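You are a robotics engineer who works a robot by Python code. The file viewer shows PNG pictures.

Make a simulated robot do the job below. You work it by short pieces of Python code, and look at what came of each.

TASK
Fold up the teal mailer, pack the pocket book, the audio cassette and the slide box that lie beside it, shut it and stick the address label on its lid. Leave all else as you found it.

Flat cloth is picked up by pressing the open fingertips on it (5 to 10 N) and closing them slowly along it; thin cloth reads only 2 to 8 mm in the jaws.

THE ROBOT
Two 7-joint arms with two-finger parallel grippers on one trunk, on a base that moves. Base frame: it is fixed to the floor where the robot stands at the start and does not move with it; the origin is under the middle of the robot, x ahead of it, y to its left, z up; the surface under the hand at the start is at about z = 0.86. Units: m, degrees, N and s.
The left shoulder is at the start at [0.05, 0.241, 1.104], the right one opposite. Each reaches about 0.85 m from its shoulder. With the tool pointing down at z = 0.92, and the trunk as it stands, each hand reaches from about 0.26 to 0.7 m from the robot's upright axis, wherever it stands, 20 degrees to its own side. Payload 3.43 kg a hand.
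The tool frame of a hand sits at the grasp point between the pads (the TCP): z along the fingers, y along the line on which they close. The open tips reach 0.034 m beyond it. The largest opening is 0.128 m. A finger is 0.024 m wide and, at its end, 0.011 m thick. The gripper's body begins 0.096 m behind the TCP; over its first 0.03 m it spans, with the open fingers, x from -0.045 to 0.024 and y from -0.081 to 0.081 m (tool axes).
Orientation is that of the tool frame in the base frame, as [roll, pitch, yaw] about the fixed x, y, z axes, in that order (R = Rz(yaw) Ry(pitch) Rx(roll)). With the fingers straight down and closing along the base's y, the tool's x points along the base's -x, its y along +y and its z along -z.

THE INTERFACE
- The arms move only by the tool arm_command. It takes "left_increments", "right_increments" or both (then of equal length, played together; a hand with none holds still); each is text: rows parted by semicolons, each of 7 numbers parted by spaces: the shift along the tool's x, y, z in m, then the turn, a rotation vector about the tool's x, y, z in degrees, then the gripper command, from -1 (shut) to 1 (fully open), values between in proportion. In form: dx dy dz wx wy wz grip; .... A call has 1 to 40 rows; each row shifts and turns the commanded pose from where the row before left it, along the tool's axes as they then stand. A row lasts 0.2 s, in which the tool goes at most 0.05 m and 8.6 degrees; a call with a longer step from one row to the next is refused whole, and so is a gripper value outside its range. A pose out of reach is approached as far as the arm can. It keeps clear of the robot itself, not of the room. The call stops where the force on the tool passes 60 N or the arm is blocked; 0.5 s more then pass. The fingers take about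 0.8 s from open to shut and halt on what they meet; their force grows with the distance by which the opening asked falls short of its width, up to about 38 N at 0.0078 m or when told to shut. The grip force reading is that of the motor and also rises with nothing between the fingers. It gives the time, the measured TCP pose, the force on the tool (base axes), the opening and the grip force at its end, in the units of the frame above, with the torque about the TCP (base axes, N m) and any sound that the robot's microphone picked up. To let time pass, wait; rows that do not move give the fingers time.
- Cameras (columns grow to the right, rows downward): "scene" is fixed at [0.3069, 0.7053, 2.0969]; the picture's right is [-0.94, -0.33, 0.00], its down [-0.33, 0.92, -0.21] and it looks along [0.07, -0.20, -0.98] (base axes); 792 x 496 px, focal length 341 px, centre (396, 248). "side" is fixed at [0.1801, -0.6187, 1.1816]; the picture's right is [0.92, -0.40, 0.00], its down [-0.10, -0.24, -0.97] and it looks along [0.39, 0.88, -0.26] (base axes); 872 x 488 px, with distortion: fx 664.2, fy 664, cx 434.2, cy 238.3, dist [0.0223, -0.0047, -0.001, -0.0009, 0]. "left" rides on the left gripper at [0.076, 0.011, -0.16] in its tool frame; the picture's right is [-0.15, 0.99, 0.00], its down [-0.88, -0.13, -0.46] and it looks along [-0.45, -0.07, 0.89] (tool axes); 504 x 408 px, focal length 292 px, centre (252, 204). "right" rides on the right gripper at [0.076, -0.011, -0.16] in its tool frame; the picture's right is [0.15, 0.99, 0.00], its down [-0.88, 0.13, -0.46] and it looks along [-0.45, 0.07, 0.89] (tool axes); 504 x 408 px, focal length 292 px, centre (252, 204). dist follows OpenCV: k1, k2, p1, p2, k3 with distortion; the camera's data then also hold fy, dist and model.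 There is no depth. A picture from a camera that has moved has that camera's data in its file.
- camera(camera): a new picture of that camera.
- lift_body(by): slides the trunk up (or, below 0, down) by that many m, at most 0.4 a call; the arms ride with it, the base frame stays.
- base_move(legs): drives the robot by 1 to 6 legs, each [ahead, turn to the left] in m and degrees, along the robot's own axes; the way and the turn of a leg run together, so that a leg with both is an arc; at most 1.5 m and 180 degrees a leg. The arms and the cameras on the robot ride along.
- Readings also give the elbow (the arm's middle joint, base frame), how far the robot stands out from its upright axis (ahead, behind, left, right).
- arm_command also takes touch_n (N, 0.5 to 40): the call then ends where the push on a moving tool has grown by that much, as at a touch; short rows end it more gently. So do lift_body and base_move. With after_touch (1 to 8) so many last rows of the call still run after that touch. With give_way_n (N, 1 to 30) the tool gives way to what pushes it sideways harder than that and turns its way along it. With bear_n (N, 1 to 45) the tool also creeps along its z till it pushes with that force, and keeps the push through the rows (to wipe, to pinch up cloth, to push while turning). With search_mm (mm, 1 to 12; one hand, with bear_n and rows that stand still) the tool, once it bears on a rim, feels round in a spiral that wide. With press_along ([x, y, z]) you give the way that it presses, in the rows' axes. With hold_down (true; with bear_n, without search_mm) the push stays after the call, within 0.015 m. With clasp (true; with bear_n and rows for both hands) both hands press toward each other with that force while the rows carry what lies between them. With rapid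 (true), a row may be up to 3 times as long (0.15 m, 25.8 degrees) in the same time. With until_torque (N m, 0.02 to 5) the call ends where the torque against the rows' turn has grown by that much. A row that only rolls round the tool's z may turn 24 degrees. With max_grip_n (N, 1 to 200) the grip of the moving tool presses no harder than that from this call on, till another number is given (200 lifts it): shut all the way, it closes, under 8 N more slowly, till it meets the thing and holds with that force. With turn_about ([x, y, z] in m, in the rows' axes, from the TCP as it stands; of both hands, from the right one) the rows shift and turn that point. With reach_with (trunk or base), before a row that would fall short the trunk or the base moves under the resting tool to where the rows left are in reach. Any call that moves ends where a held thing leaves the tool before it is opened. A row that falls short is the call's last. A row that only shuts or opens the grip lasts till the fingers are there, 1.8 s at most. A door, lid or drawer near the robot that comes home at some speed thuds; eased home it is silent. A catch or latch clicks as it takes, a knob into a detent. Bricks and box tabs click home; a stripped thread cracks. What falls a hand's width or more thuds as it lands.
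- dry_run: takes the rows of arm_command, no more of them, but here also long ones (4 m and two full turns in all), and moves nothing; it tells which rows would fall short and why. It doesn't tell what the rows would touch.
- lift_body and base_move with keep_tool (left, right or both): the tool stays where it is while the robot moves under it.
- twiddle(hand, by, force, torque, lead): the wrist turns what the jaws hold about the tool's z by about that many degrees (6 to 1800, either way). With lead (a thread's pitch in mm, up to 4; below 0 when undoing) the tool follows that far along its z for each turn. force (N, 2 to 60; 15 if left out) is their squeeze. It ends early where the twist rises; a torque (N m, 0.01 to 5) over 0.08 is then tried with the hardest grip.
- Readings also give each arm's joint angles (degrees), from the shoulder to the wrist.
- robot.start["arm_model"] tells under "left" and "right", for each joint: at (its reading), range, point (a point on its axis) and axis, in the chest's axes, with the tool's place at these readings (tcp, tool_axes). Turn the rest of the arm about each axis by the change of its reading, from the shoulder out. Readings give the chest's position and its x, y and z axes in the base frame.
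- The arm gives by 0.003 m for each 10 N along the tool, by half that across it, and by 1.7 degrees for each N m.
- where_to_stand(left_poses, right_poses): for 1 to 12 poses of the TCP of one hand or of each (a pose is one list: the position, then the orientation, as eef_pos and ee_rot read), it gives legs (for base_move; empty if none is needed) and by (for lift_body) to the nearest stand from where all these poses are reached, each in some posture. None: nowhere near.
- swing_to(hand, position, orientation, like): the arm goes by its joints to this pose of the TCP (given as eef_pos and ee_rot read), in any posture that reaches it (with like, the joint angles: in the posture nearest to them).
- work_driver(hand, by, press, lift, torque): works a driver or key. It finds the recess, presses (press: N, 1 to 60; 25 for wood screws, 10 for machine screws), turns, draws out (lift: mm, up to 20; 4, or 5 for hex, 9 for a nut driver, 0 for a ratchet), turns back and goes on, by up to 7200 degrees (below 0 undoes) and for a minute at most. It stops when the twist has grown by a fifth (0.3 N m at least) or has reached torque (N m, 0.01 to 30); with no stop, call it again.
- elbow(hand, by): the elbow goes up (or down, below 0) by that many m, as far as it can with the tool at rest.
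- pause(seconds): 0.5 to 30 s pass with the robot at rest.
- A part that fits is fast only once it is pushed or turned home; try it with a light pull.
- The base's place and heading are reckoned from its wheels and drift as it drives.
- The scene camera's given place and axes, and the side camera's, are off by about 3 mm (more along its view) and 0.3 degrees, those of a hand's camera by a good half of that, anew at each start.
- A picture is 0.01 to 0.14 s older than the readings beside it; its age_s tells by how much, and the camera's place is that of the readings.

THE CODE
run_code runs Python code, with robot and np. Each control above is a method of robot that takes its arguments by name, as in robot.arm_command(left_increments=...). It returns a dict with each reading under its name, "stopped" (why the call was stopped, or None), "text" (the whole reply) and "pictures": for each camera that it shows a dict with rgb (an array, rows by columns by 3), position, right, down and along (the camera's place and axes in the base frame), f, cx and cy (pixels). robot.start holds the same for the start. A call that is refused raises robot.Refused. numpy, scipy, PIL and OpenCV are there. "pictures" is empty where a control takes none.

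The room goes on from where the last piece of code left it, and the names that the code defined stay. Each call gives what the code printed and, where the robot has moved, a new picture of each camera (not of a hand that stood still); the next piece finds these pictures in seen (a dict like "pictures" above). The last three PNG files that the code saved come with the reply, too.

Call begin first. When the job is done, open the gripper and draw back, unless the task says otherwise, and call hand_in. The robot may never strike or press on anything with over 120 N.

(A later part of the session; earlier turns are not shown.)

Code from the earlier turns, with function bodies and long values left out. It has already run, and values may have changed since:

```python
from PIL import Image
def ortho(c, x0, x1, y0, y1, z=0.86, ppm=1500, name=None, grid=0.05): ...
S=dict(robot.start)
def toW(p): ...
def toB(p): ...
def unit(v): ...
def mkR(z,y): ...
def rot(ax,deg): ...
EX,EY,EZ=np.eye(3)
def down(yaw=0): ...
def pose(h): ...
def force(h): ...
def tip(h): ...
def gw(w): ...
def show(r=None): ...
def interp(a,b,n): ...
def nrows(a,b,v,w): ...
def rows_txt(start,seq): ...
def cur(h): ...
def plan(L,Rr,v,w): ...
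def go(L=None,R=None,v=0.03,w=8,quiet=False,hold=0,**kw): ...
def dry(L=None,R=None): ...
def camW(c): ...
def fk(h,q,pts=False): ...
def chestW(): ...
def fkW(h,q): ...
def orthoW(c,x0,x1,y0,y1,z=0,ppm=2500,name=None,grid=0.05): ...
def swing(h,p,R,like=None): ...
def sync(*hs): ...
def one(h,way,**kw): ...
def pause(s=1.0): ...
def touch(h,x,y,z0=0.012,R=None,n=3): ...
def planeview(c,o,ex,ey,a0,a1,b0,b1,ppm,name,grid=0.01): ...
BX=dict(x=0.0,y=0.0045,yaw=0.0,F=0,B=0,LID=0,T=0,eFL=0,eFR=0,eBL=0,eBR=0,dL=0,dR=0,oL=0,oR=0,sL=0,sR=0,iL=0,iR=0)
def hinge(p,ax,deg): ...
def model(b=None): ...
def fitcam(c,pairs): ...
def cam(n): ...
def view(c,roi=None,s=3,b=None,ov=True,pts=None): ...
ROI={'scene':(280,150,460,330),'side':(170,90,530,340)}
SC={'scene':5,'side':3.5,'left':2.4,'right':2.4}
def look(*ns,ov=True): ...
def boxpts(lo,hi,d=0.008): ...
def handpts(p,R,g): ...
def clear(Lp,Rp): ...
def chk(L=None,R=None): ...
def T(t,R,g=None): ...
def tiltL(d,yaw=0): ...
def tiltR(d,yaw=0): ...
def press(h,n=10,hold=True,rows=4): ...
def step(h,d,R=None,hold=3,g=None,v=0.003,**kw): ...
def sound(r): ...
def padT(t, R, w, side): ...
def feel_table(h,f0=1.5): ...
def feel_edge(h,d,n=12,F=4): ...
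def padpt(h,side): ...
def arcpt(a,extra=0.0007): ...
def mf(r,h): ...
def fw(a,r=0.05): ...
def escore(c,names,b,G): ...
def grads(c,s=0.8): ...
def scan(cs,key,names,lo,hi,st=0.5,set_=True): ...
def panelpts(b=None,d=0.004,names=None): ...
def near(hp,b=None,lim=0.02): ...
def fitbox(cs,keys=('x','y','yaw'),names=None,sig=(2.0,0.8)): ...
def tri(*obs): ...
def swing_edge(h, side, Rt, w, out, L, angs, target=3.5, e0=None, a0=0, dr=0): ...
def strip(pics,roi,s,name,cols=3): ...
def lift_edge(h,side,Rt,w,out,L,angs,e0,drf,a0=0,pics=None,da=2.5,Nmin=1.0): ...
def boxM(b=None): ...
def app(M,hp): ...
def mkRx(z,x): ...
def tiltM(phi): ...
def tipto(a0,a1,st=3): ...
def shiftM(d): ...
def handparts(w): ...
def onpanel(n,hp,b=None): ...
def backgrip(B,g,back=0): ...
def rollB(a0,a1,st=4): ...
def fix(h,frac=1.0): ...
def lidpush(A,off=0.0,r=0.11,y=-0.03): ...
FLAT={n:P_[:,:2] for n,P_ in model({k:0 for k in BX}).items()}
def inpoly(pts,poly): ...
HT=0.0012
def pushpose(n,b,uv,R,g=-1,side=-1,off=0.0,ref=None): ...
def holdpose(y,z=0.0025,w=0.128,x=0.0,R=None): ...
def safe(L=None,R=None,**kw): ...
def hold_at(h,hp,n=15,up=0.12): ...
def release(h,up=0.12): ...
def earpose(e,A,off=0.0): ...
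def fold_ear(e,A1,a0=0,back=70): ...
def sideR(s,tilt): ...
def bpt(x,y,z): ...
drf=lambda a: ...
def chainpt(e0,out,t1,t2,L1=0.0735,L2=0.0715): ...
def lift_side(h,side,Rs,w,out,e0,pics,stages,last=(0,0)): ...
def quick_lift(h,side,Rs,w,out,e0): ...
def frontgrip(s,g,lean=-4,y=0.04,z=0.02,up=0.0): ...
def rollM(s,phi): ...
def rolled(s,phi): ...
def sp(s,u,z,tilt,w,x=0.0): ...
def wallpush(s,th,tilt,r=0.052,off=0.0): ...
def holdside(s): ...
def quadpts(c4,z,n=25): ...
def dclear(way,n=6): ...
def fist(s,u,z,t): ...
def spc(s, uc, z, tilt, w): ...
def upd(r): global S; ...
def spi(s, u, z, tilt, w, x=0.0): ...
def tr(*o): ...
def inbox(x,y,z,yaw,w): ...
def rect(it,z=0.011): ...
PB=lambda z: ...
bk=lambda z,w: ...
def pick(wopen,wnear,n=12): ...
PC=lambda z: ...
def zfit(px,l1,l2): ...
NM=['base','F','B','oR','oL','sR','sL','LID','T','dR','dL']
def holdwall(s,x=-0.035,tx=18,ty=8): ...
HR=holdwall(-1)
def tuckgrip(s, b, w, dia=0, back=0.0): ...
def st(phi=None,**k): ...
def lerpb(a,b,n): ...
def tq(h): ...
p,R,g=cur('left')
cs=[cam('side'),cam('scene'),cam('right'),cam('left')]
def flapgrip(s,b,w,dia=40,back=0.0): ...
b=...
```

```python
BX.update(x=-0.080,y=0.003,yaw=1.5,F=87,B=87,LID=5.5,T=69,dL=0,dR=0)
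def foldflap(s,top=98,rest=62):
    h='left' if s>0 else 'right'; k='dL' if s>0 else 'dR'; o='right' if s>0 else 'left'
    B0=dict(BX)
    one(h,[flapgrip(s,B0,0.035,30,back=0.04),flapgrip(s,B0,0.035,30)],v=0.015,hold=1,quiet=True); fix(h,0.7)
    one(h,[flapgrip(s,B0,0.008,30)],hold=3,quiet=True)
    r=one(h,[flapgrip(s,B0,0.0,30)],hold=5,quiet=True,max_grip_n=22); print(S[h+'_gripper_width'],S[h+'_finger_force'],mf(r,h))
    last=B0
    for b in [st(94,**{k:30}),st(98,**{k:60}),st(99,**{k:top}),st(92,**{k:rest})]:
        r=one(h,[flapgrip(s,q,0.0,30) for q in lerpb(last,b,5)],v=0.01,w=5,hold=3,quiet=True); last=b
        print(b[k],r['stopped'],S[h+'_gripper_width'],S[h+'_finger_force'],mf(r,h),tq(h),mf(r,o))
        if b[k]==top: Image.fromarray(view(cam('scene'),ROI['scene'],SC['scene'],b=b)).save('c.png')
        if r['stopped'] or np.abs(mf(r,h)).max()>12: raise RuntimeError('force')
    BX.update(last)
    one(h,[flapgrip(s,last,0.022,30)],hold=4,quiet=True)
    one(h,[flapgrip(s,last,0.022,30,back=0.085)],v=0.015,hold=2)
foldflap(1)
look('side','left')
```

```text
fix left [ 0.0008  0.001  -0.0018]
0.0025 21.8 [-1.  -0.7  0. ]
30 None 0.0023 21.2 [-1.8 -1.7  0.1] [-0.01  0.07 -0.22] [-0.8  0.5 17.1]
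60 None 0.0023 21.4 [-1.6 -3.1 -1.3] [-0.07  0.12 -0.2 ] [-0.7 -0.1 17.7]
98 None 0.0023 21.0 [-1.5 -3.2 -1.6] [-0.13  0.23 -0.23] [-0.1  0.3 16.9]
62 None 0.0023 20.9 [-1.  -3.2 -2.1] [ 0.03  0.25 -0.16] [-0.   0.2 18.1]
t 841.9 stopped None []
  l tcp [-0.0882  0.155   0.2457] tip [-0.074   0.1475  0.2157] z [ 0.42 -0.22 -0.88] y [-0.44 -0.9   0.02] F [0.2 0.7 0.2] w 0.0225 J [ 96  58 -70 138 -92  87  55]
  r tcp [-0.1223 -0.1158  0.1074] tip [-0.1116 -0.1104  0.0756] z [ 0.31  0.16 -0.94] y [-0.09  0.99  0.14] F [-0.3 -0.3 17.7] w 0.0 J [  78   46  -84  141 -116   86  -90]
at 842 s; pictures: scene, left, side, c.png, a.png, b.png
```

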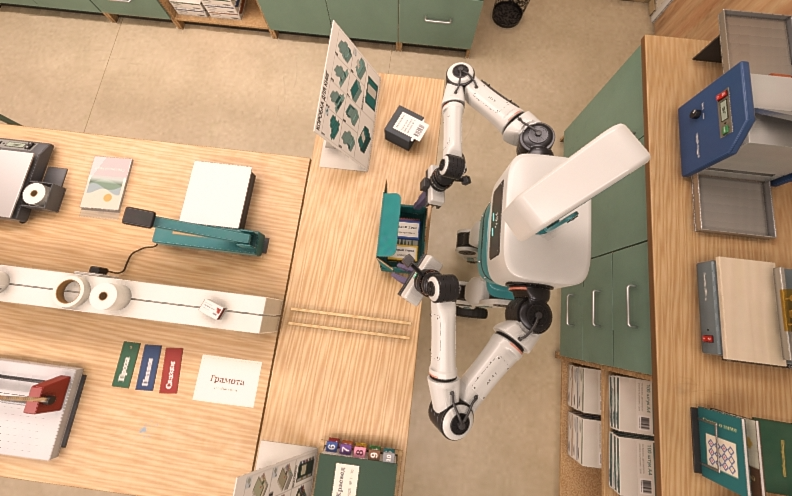

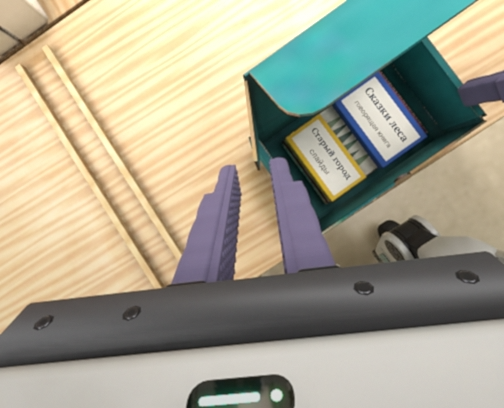

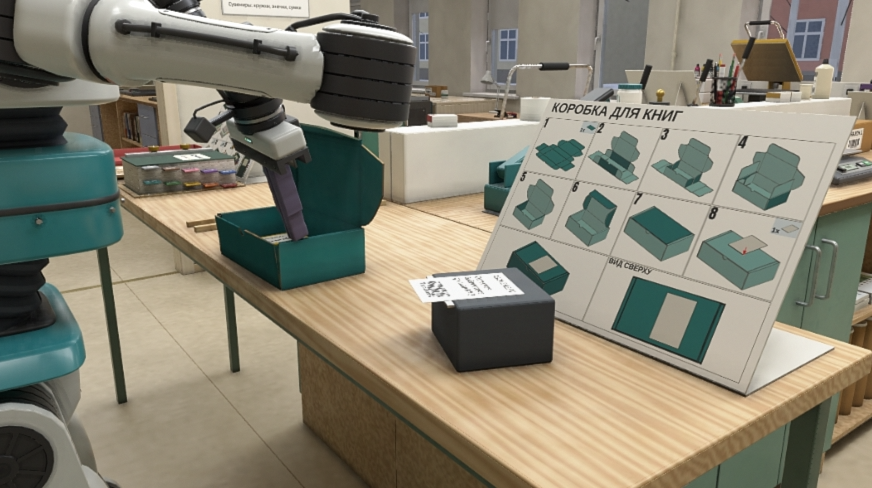

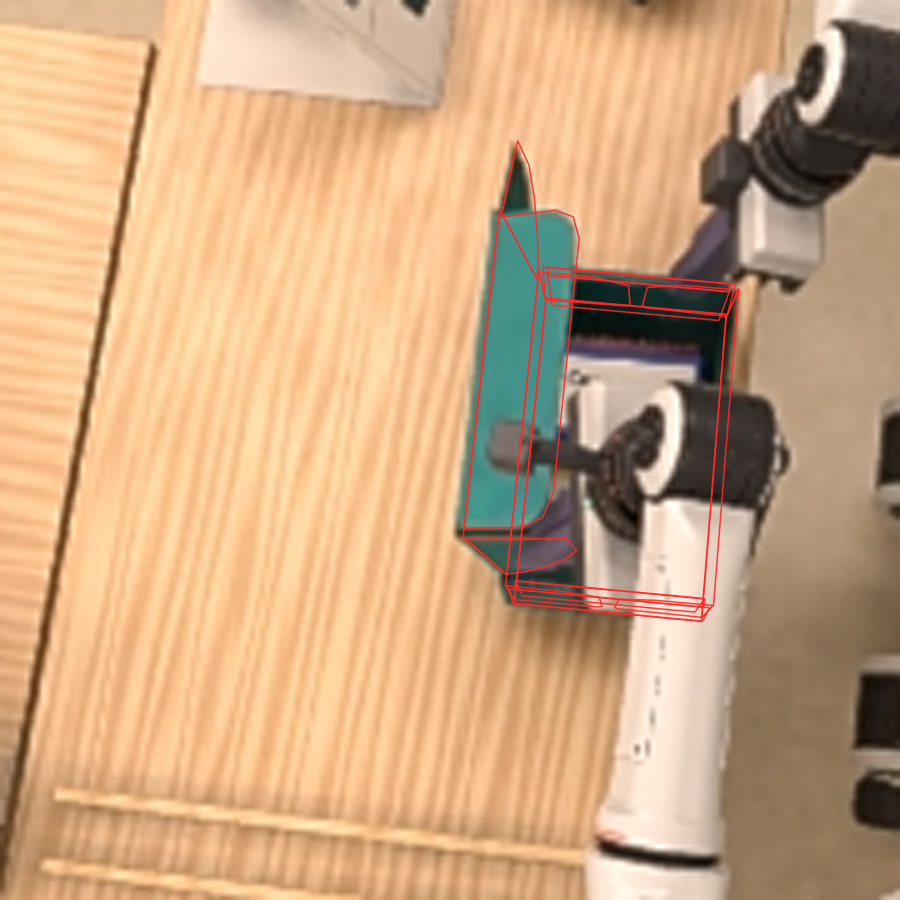

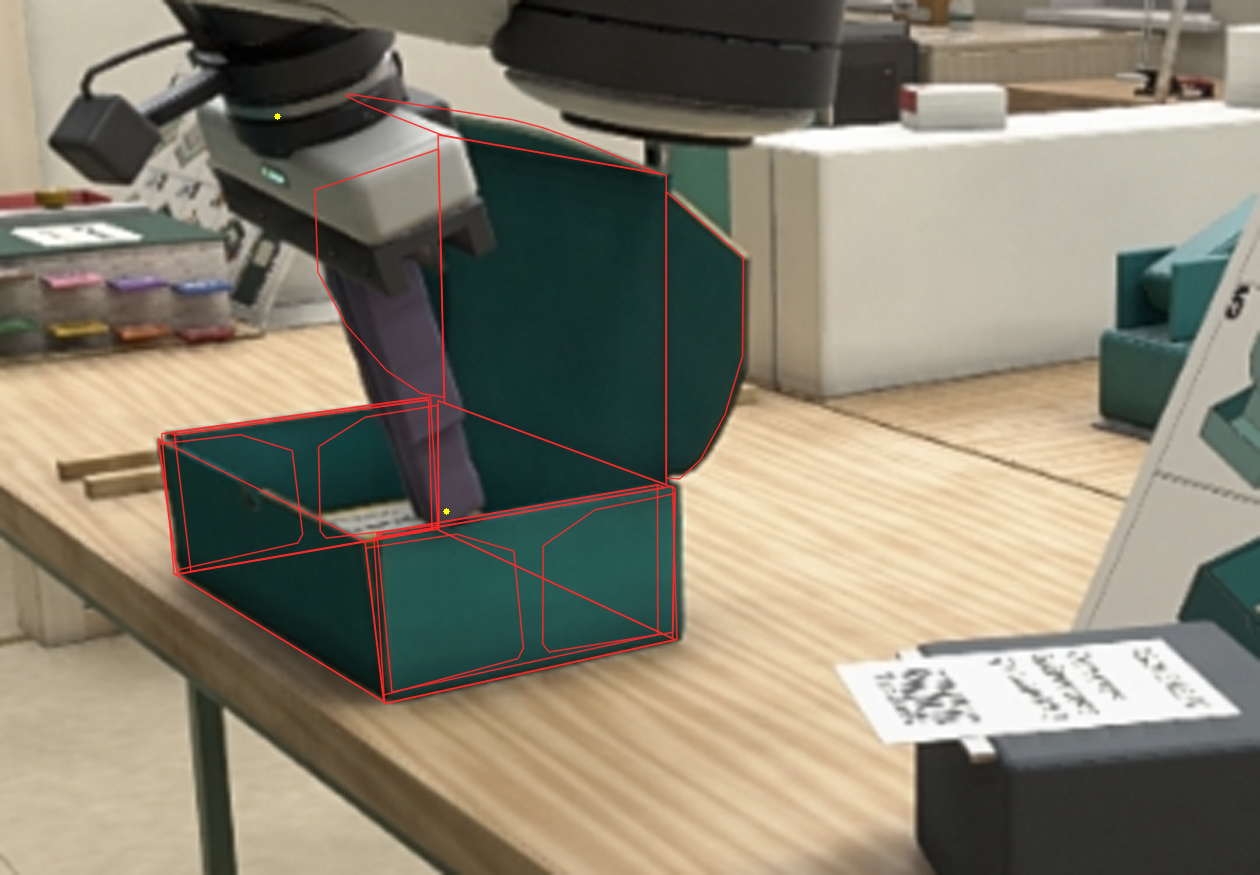

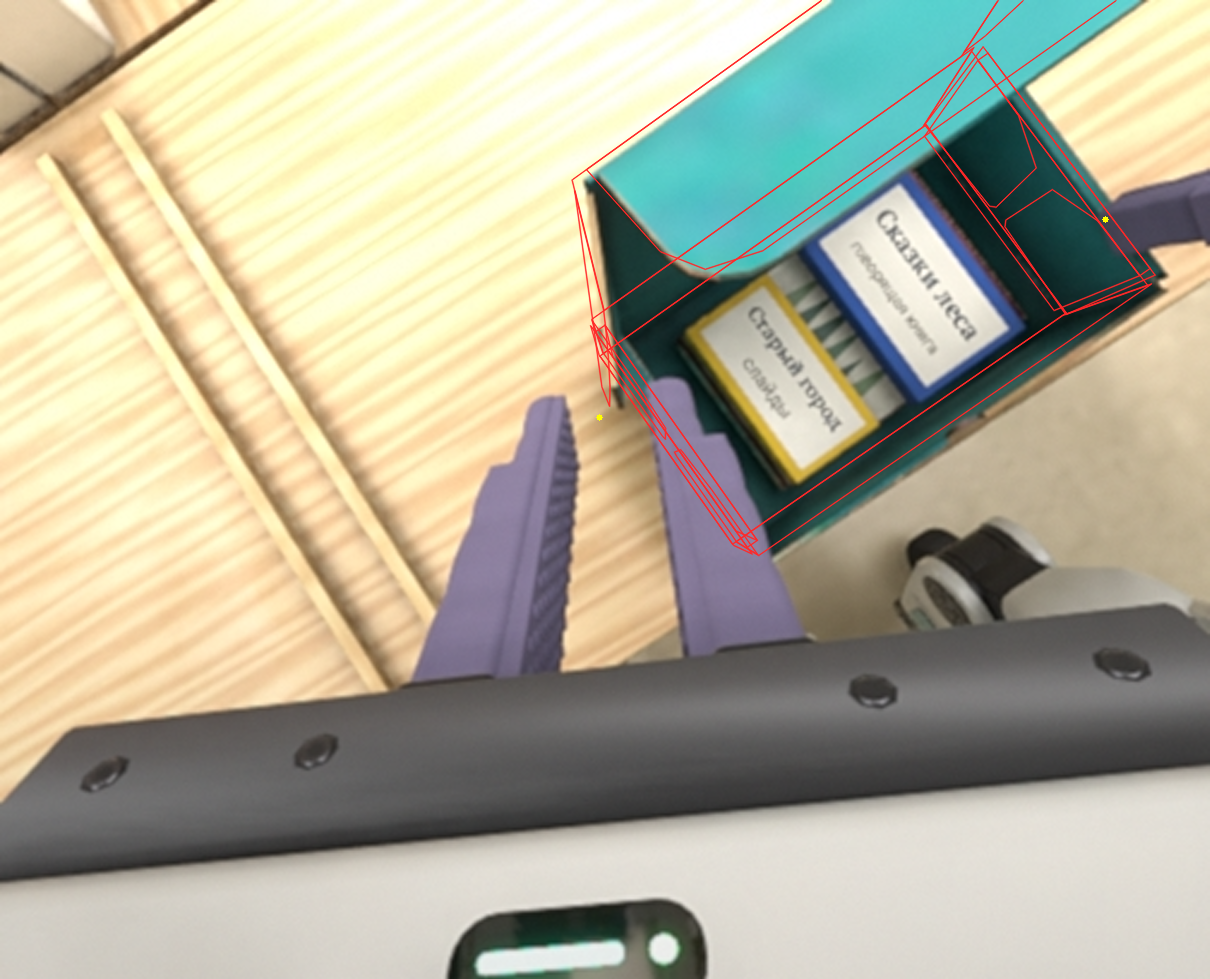

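```python
release('right',0.06)
safe(L=[T([-0.10,0.20,0.23],tiltL(15,100),-1),T([-0.12,0.19,0.2],tiltL(15,10),-1)],R=[T([-0.11,-0.2,0.2],tiltR(15,-30),gw(0.035)),T([-0.05,-0.22,0.25],tiltR(30,-85),gw(0.035))],quiet=True,hold=2)
HL=holdwall(1); print(near(HL))
p,R,g=HL
safe(L=[(p+[0,0,0.08],R,-1),(p+[0,0,0.012],R,-1)],quiet=True,hold=1); fix('left',0.8)
go(L=[(p-[0,0,0.008],R,-1)],v=0.003,touch_n=3,quiet=True); press('left',18)
cs=[cam('side'),cam('scene')]
fitbox(cs,('x','y','yaw','F'),names=['base','F','oR','sR','sL'],sig=(1.2,0.8))
fitbox(cs,('LID','T','dL'),names=['T','dR','dL','LID'],sig=(1.2,0.8))
sts=[dict(BX),st(94,dR=30),st(98,dR=60),st(99,dR=98),st(92,dR=62)]
for b in sts:
    q=flapgrip(-1,b,0.002,30); print(b['dR'],near(q,b),clear(q,HL))
dry(R=[flapgrip(-1,BX,0.035,30,back=0.08)]+[flapgrip(-1,b,0.002,30) for b in sts]+[flapgrip(-1,b,0.02,30,back=0.085)])
safe(R=[flapgrip(-1,BX,0.035,30,back=0.09),flapgrip(-1,BX,0.035,30,back=0.06)],hold=2); fix('right',0.8)
look('side','scene','right')
```

```text
['f-eFL 6', 'f-oL 1', 'f-sL 1', 'f-iL 3']
fix left [-0.0004 -0.0004  0.0011]
   !! {'stopped in row 8 (left hand)': "the force on the tool changed by as much as was asked; the commanded pose now lies on the row's line, as far along as the tool got"}
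t 853.4 stopped None []
  l tcp [-0.1282  0.1212  0.1073] tip [-0.1175  0.1165  0.0754] z [ 0.31 -0.14 -0.94] y [ 0.02  0.99 -0.14] F [-0.6  0.1 17.4] w 0.0003 J [  74   46  -76  143 -114   93  -87]
  r tcp [-0.0501 -0.2374  0.2788] tip [-0.05   -0.2204  0.2493] z [ 0.    0.5  -0.87] y [1.   0.07 0.04] F [-0.1  0.2  0.5] w 0.0349 J [ 92  64 -65 103 -60  95 -48]
{'x': -0.0796, 'y': 0.0022, 'yaw': 1.5273, 'F': 88.8222}
{'LID': -0.8109, 'T': 73.6801, 'dL': 63.7738}
0 ['f-dR 1'] 0.232
30 ['f-dR 1'] 0.197
60 ['f-dR 1'] 0.148
98 ['f-T 4', 'f-dR 1'] 0.086
62 ['f-dR 1'] 0.137
every row is in reach
t 855.6 stopped None []
  l tcp [-0.1282  0.1212  0.1073] tip [-0.1175  0.1165  0.0754] z [ 0.31 -0.14 -0.94] y [ 0.02  0.99 -0.14] F [-1.   1.2 18.1] w 0.0003 J [  74   46  -76  143 -114   93  -87]
  r tcp [ 0.0095 -0.1865  0.2195] tip [ 0.0073 -0.1695  0.1901] z [-0.06  0.5  -0.86] y [ 1.    0.02 -0.06] F [ 0.2 -0.1  0.3] w 0.0349 J [ 87  50 -70  90 -66  90 -47]
fix right [ 0.0011 -0.0019  0.0006]
at 856 s; pictures: scene, right, left, side, a.png, b.png, c.png
```

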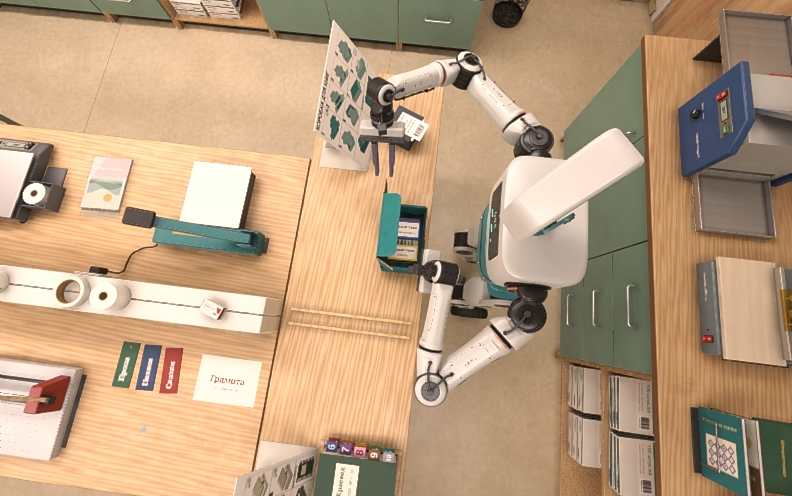

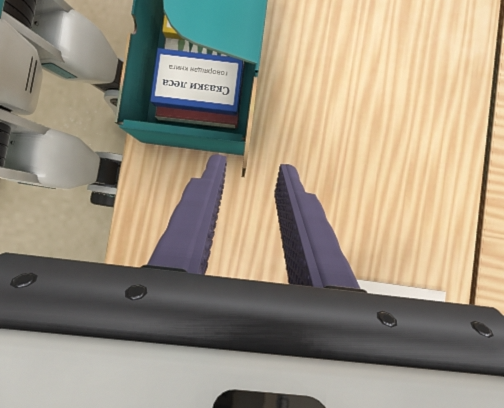

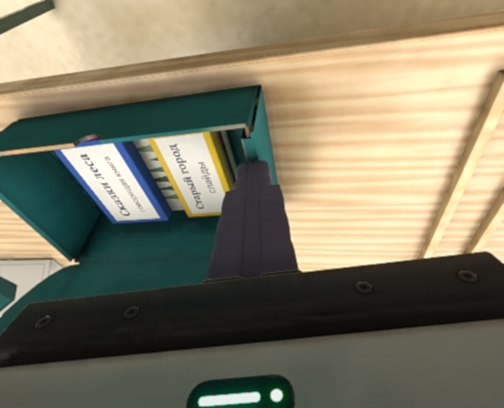

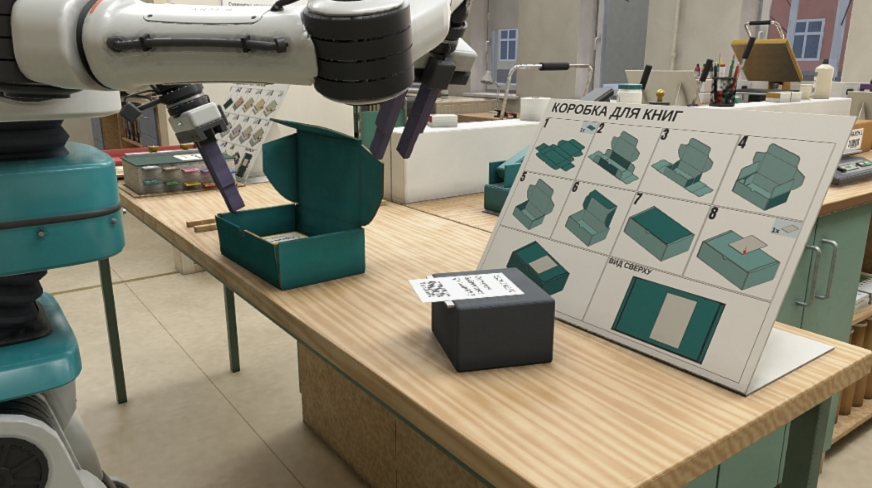

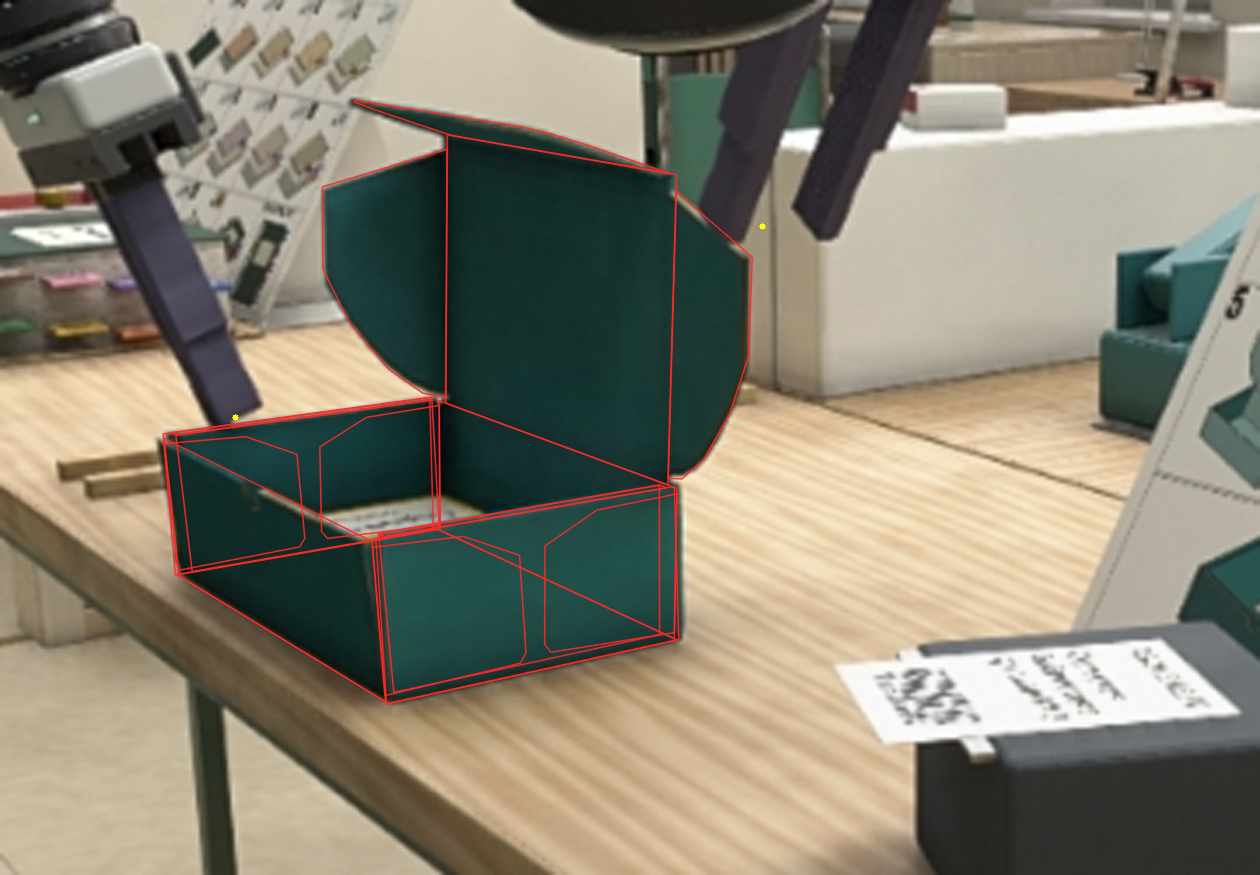

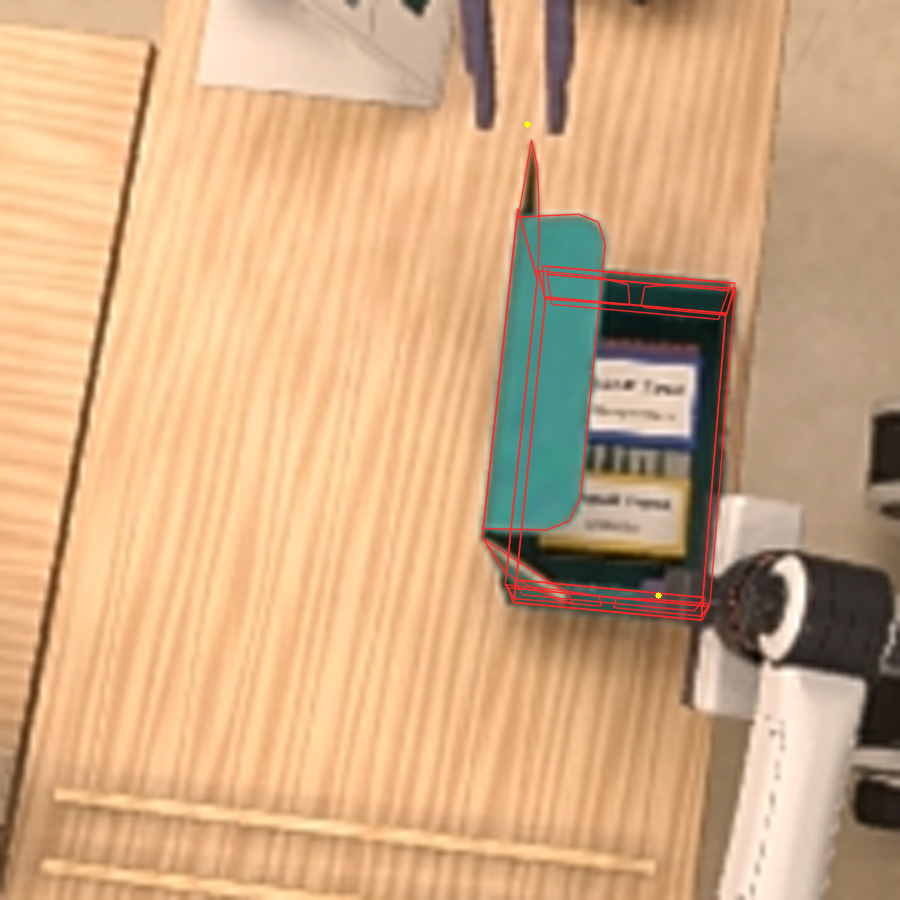

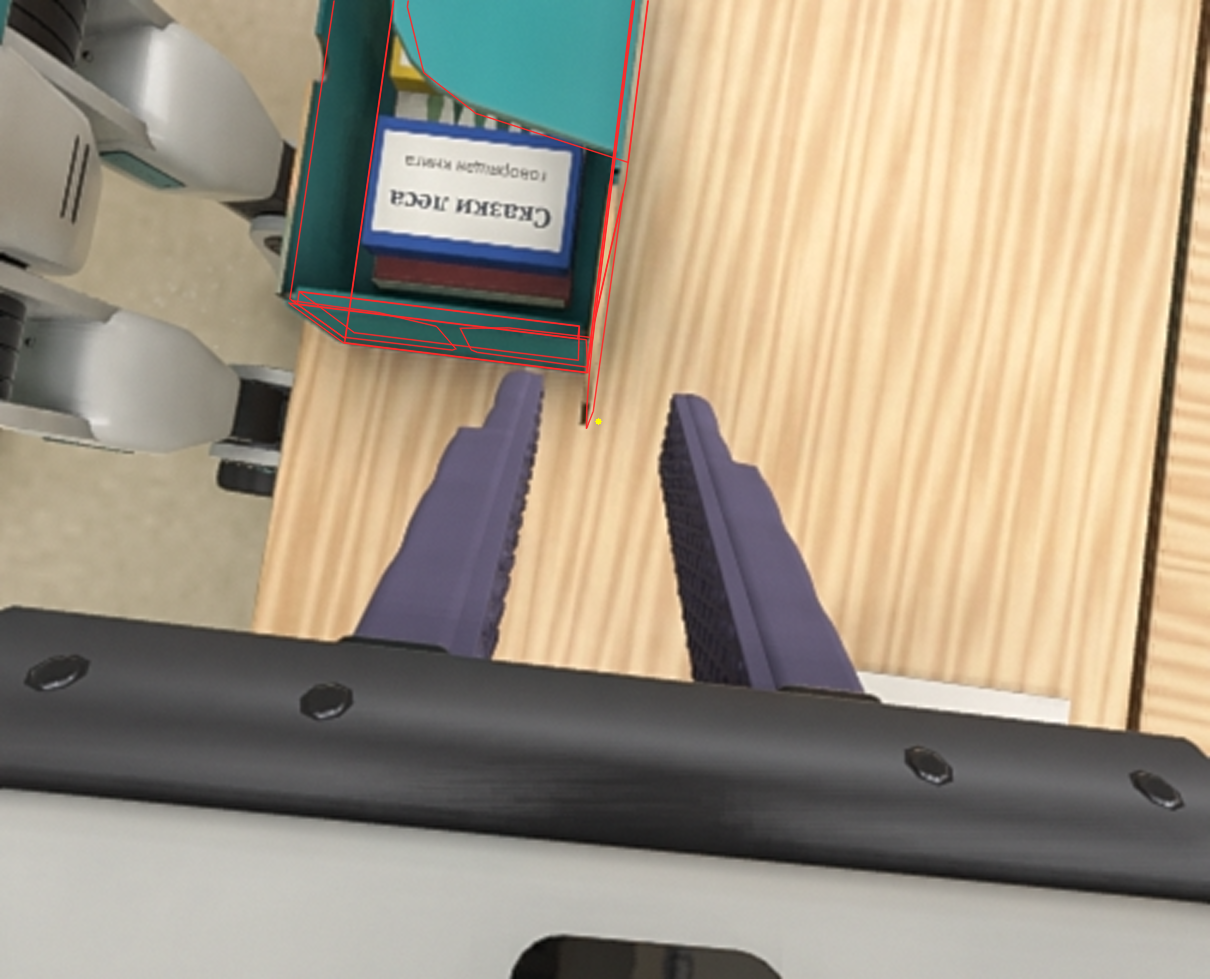

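```python
BX['y']=0.003
foldflap(-1)
release('left',0.06)
safe(R=[T([-0.10,-0.21,0.23],tiltR(15,-100),-1),T([-0.09,-0.22,0.18],tiltR(35,0),-1)],L=[T([-0.11,0.2,0.17],tiltL(20,0),-1),T([-0.09,0.22,0.18],tiltL(35,0),-1)],quiet=True,hold=2,max_grip_n=35)
cs=[cam('side'),cam('scene'),cam('right'),cam('left')]
fitbox(cs[:2],('x','y','yaw','F'),names=['base','F','oR','sR','sL','oL'],sig=(1.2,0.8))
fitbox(cs[:2],('LID','T','dL','dR'),names=['T','dR','dL','LID'],sig=(1.2,0.8))
b1=dict(BX)
fitbox(cs,('x','y','yaw','F','B','LID','T','dL','dR'),names=NM,sig=(1.2,0.8))
look('side','left','right')
```

```text
fix right [-0.0014  0.0015 -0.0001]
0.0021 21.0 [-0.5  0.4  0.9]
30 None 0.0021 21.2 [-1.1  1.3 -2.3] [-0.02  0.05  0.16] [-0.7  0.1 18.6]
60 None 0.0021 21.3 [-1.5  2.4 -2.5] [0.02 0.11 0.19] [-0.7  0.4 18.7]
98 None 0.0024 21.2 [-1.2  0.6 -2.4] [-0.03  0.2   0.06] [-0.9  0.7 18.4]
62 None 0.0024 21.1 [-0.3 -0.3 -1.7] [0.03 0.08 0.01] [-0.4  0.3 18.8]
t 874.3 stopped None []
  l tcp [-0.1279  0.121   0.1073] tip [-0.1171  0.1164  0.0754] z [ 0.32 -0.14 -0.94] y [ 0.02  0.99 -0.14] F [-0.1  0.3 18.9] w 0.0003 J [  74   46  -76  143 -114   93  -87]
  r tcp [-0.0783 -0.1497  0.245 ] tip [-0.0645 -0.1414  0.2151] z [ 0.41  0.24 -0.88] y [ 0.49 -0.87 -0.02] F [0.1 0.1 0.4] w 0.0223 J [ 98  56 -71 134 -90  86  51]
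{'x': -0.0804, 'y': 0.0034, 'yaw': 0.9112, 'F': 88.9083}
{'LID': -1.7424, 'T': 75.0215, 'dL': 66.624, 'dR': 60.7825}
{'x': -0.0792, 'y': 0.0028, 'yaw': 1.3923, 'F': 86.0203, 'B': 85.8607, 'LID': 0.8754, 'T': 73.8154, 'dL': 65.746, 'dR': 61.8886}
at 881 s; pictures: scene, right, left, side, a.png, b.png, c.png
```

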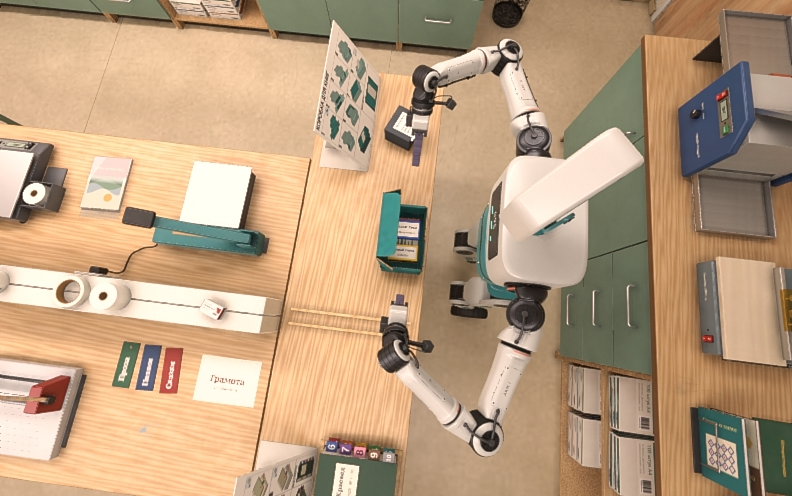

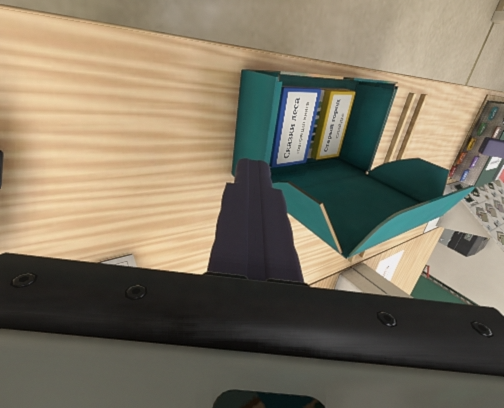

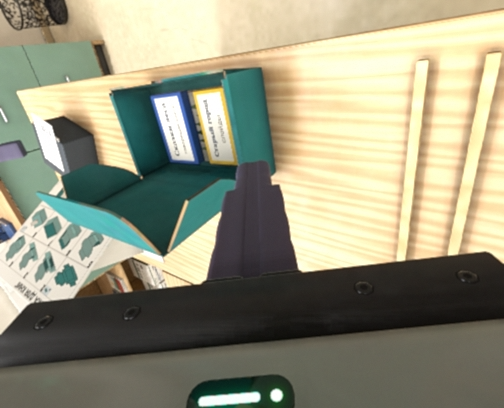

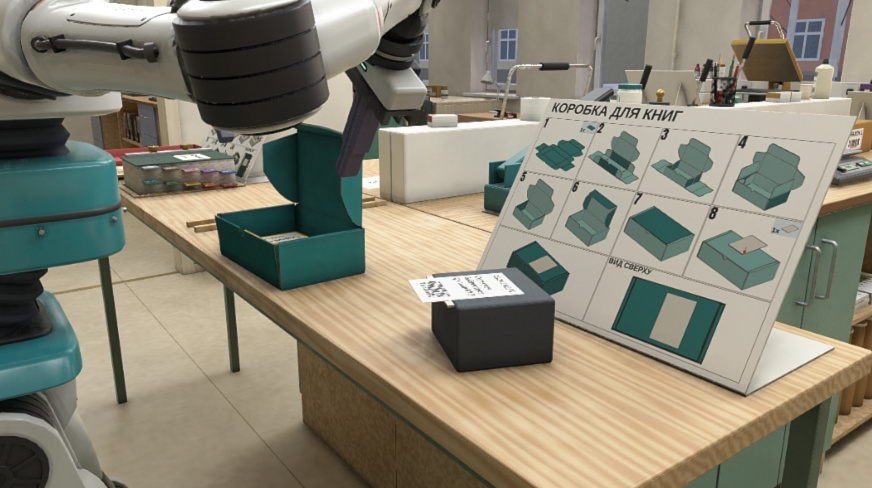

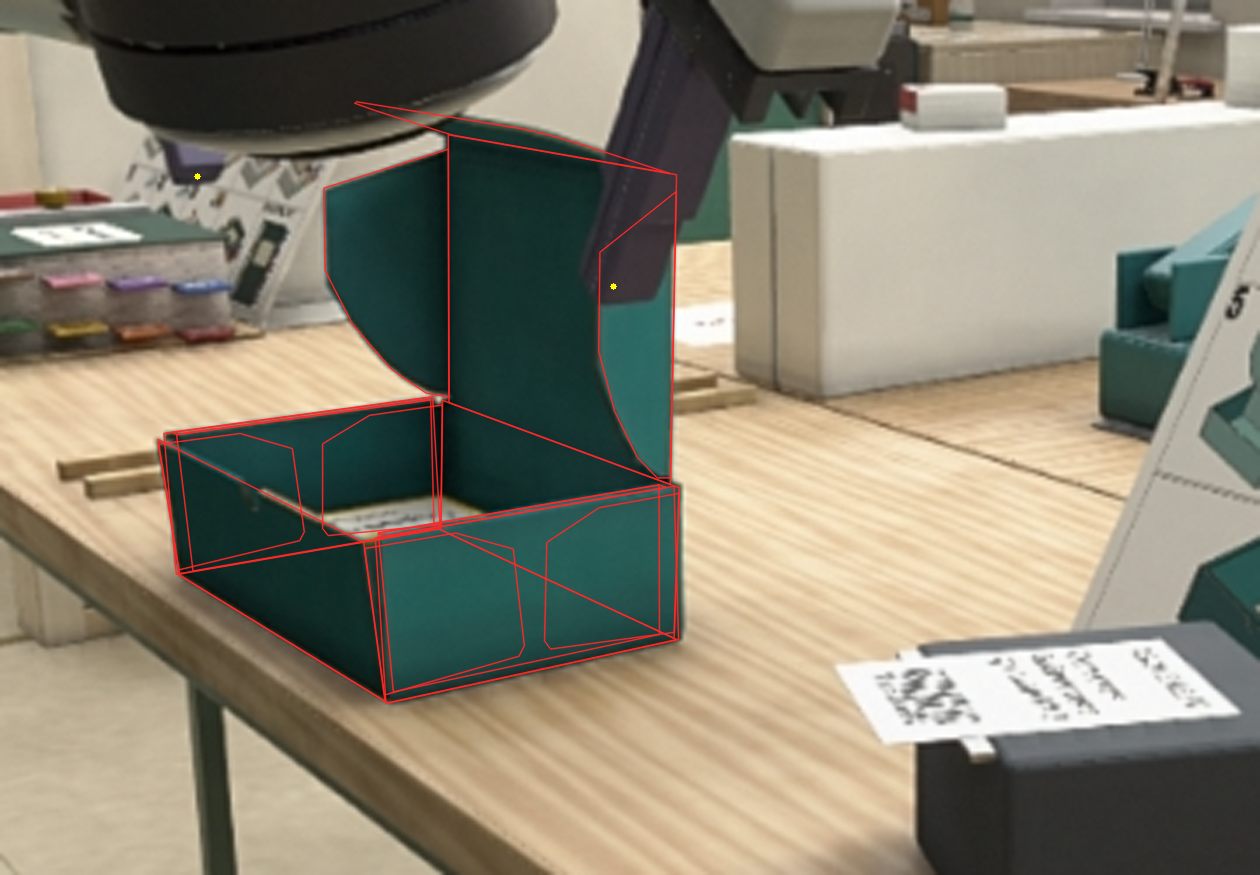

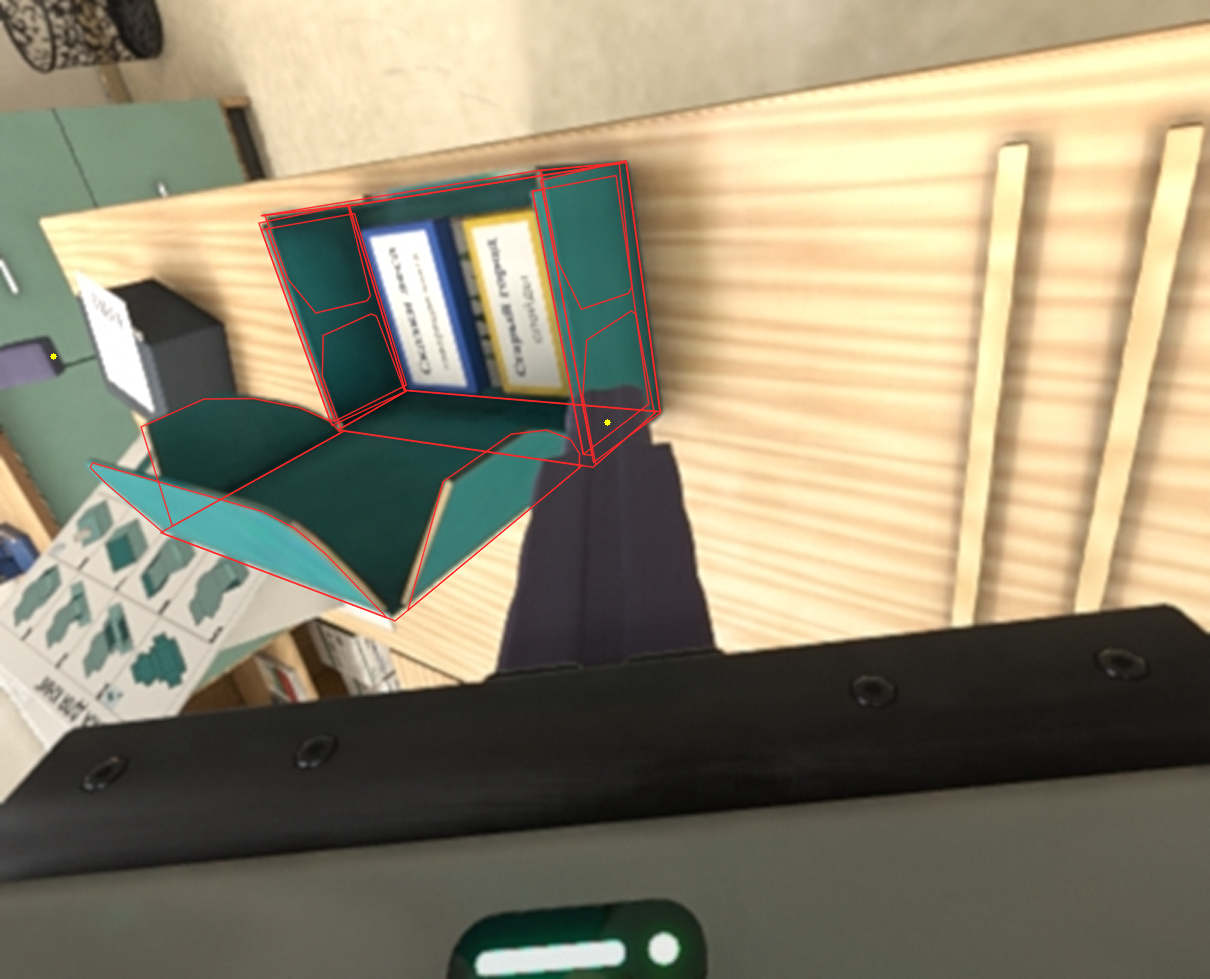

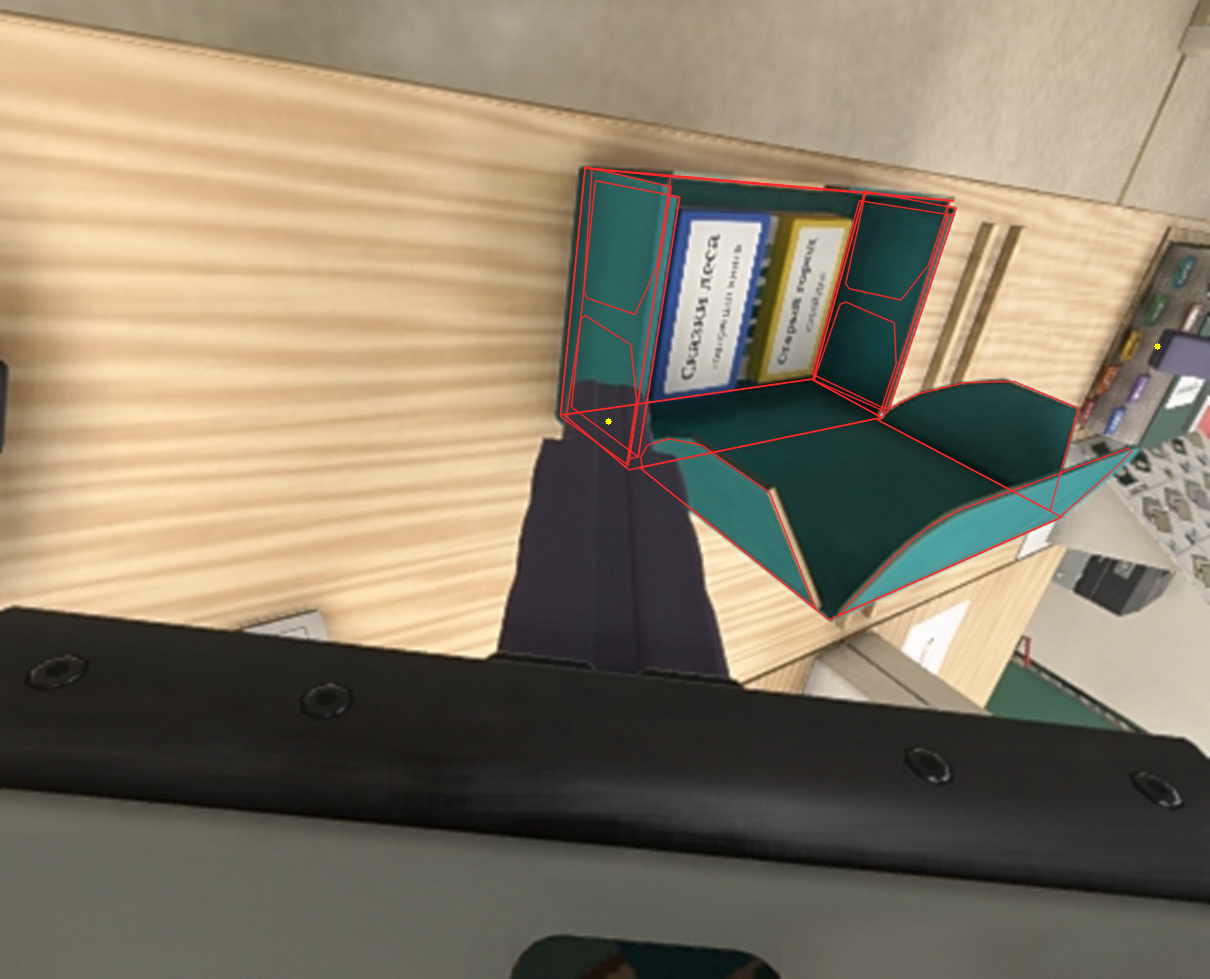

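```python
print(BX)
look('scene','side')
```

```text
{'x': -0.0792, 'y': 0.0028, 'yaw': 1.3923, 'F': 86.0203, 'B': 85.8607, 'LID': 0.8754, 'T': 73.8154, 'eFL': 90, 'eFR': 90, 'eBL': 90, 'eBR': 90, 'dL': 65.746, 'dR': 61.8886, 'oL': 90, 'oR': 90, 'sL': 90, 'sR': 90, 'iL': 90, 'iR': 90}
at 881 s; pictures: a.png, b.png
```

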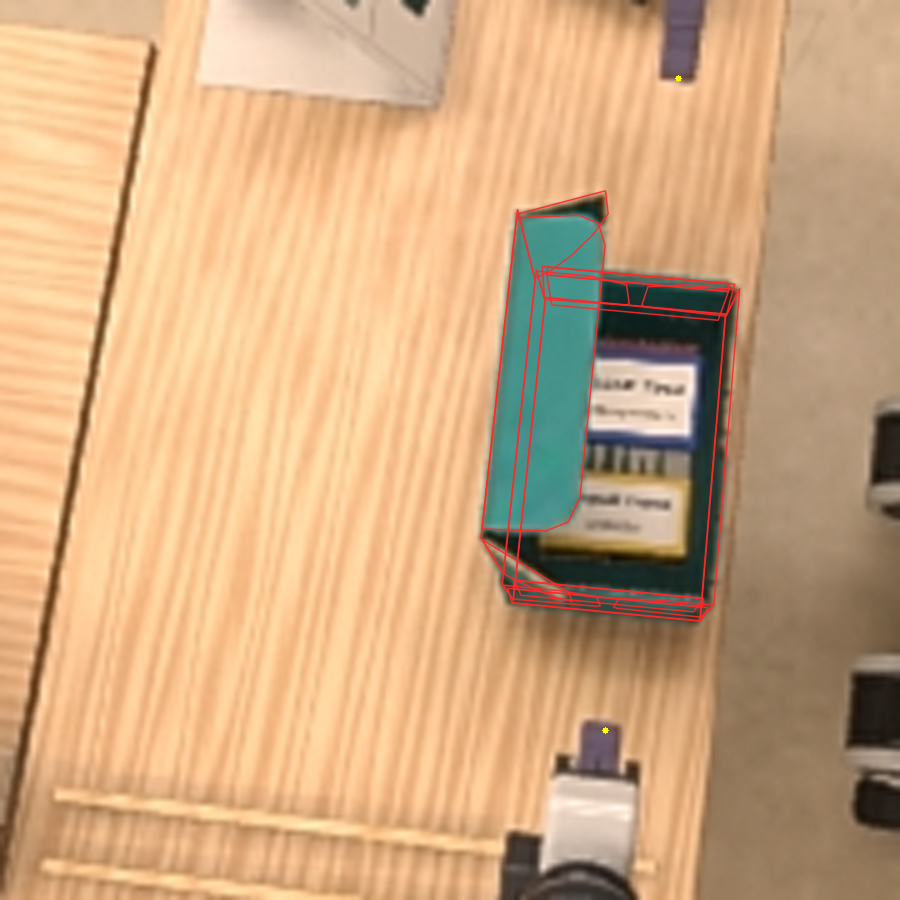

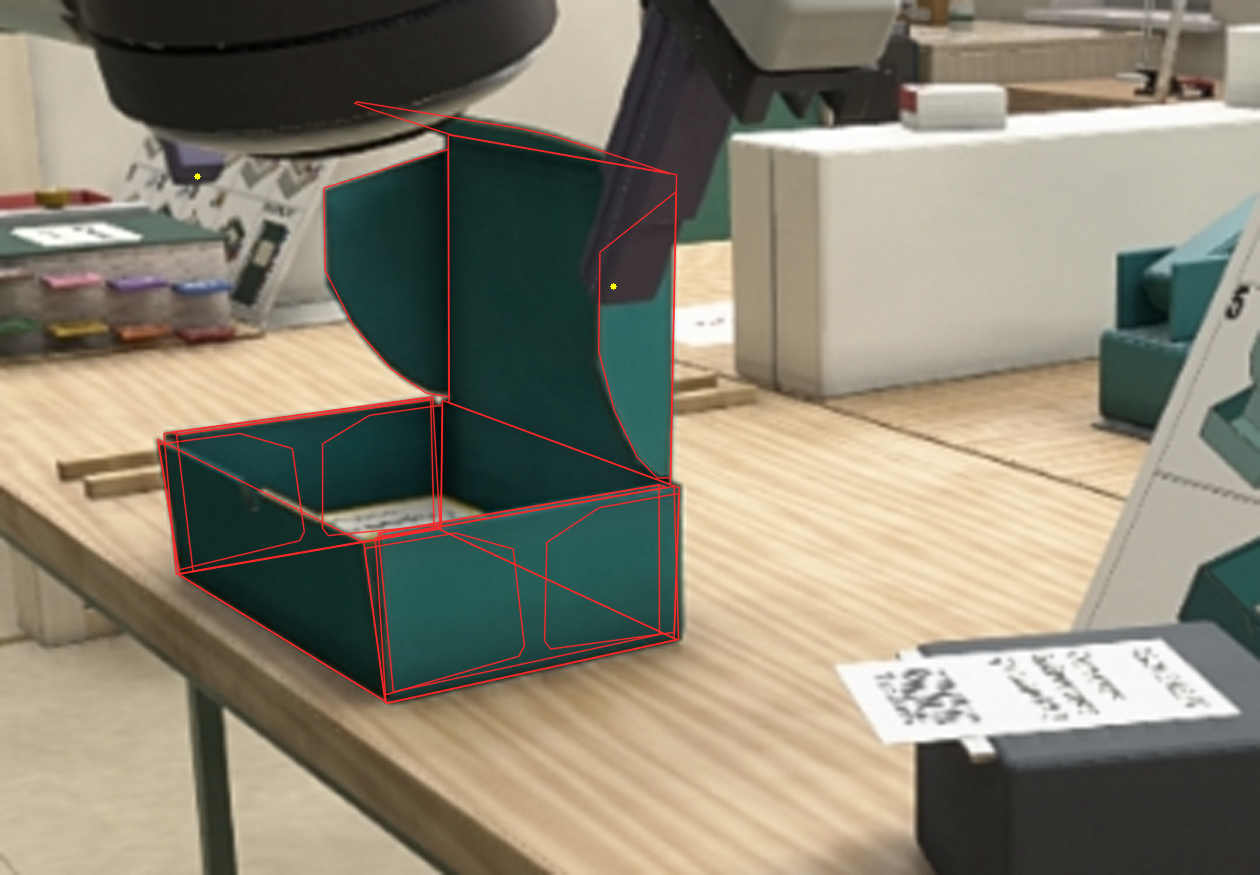

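```python
def flaphand(sg,b,s=0.10,t=0.035,tilt=40,off=0.0):
    n='dL' if sg>0 else 'dR'
    R=rot(EZ,b['yaw'])@(tiltL(tilt) if sg>0 else tiltR(tilt))
    model(b); M=model.M[n]; nrm=-M[:3,2]
    pt=(M@[0.138+s,sg*(0.1085+t),0.001,1])[:3]
    tp=pt+sg*0.011*R[:,1]
    hp=T(tp,R,-1)
    f,_=handpts(*hp)
    q=(f-M[:3,3])@M[:3,:3]; ins=inpoly(q[:,:2],FLAT[n])
    d=HT-((q[ins,2]-0.001)*-1).min()
    return (hp[0]+nrm*(d+off),R,-1)
b0=dict(BX); b1=st(dL=96,dR=96)
for nm,b in [('b0',b0),('b1',b1)]+[('phi%d'%p,st(p,dL=96,dR=96,B=88)) for p in (70,50,35,28)]:
    l=flaphand(1,b); r=flaphand(-1,b)
    print(nm,(l[0]+0.034*l[1][:,2]).round(4),(r[0]+0.034*r[1][:,2]).round(4),near(l,b),near(r,b))
Lw=[flaphand(1,b0,off=0.02),flaphand(1,b0),flaphand(1,b1)]+[flaphand(1,st(p,dL=96,dR=96,B=88)) for p in (70,50,28)]
Rw=[flaphand(-1,b0,off=0.02),flaphand(-1,b0),flaphand(-1,b1)]+[flaphand(-1,st(p,dL=96,dR=96,B=88)) for p in (70,50,28)]
dry(Lw,Rw)
print(tip('left'),tip('right'),toW(S['left_elbow']),toW(S['right_elbow']))
```

```text
b0 [-0.032   0.1409  0.1641] [-0.0236 -0.1353  0.164 ] ['f-dL 2'] ['f-dR 2']
b1 [-0.0372  0.1196  0.1644] [-0.0315 -0.1118  0.1644] ['f-dL 1'] ['f-dR 1']
phi70 [-0.0776  0.1185  0.1447] [-0.0719 -0.1127  0.1447] ['f-dL 1'] ['f-dR 1']
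phi50 [-0.1015  0.1177  0.1168] [-0.0959 -0.1131  0.1168] ['f-LID 20', 'f-dL 1'] ['f-LID 20', 'f-dR 1']
phi35 [-0.1124  0.1172  0.0914] [-0.1068 -0.1131  0.0914] ['f-LID 19', 'f-eFL 19', 'f-dL 2', 'f-oL 14', 'f-sL 14', 'f-iL 17'] ['f-LID 19', 'f-eFR 19', 'f-dR 2', 'f-oR 14', 'f-sR 14', 'f-iR 17']
phi28 [-0.1151  0.117   0.0787] [-0.1095 -0.113   0.0787] ['f-LID 19', 'f-eFL 9', 'f-dL 2', 'f-oL 3', 'f-sL 3', 'f-iL 7'] ['f-LID 19', 'f-eFR 9', 'f-dR 2', 'f-oR 3', 'f-sR 3', 'f-iR 7']
every row is in reach
[-0.09121051  0.22062132  0.18051336] [-0.08883452 -0.21875495  0.18121484] [-0.33079043  0.53598782  0.3178    ] [-0.32956972 -0.53997843  0.3251    ]
at 881 s; pictures: scene, side
```

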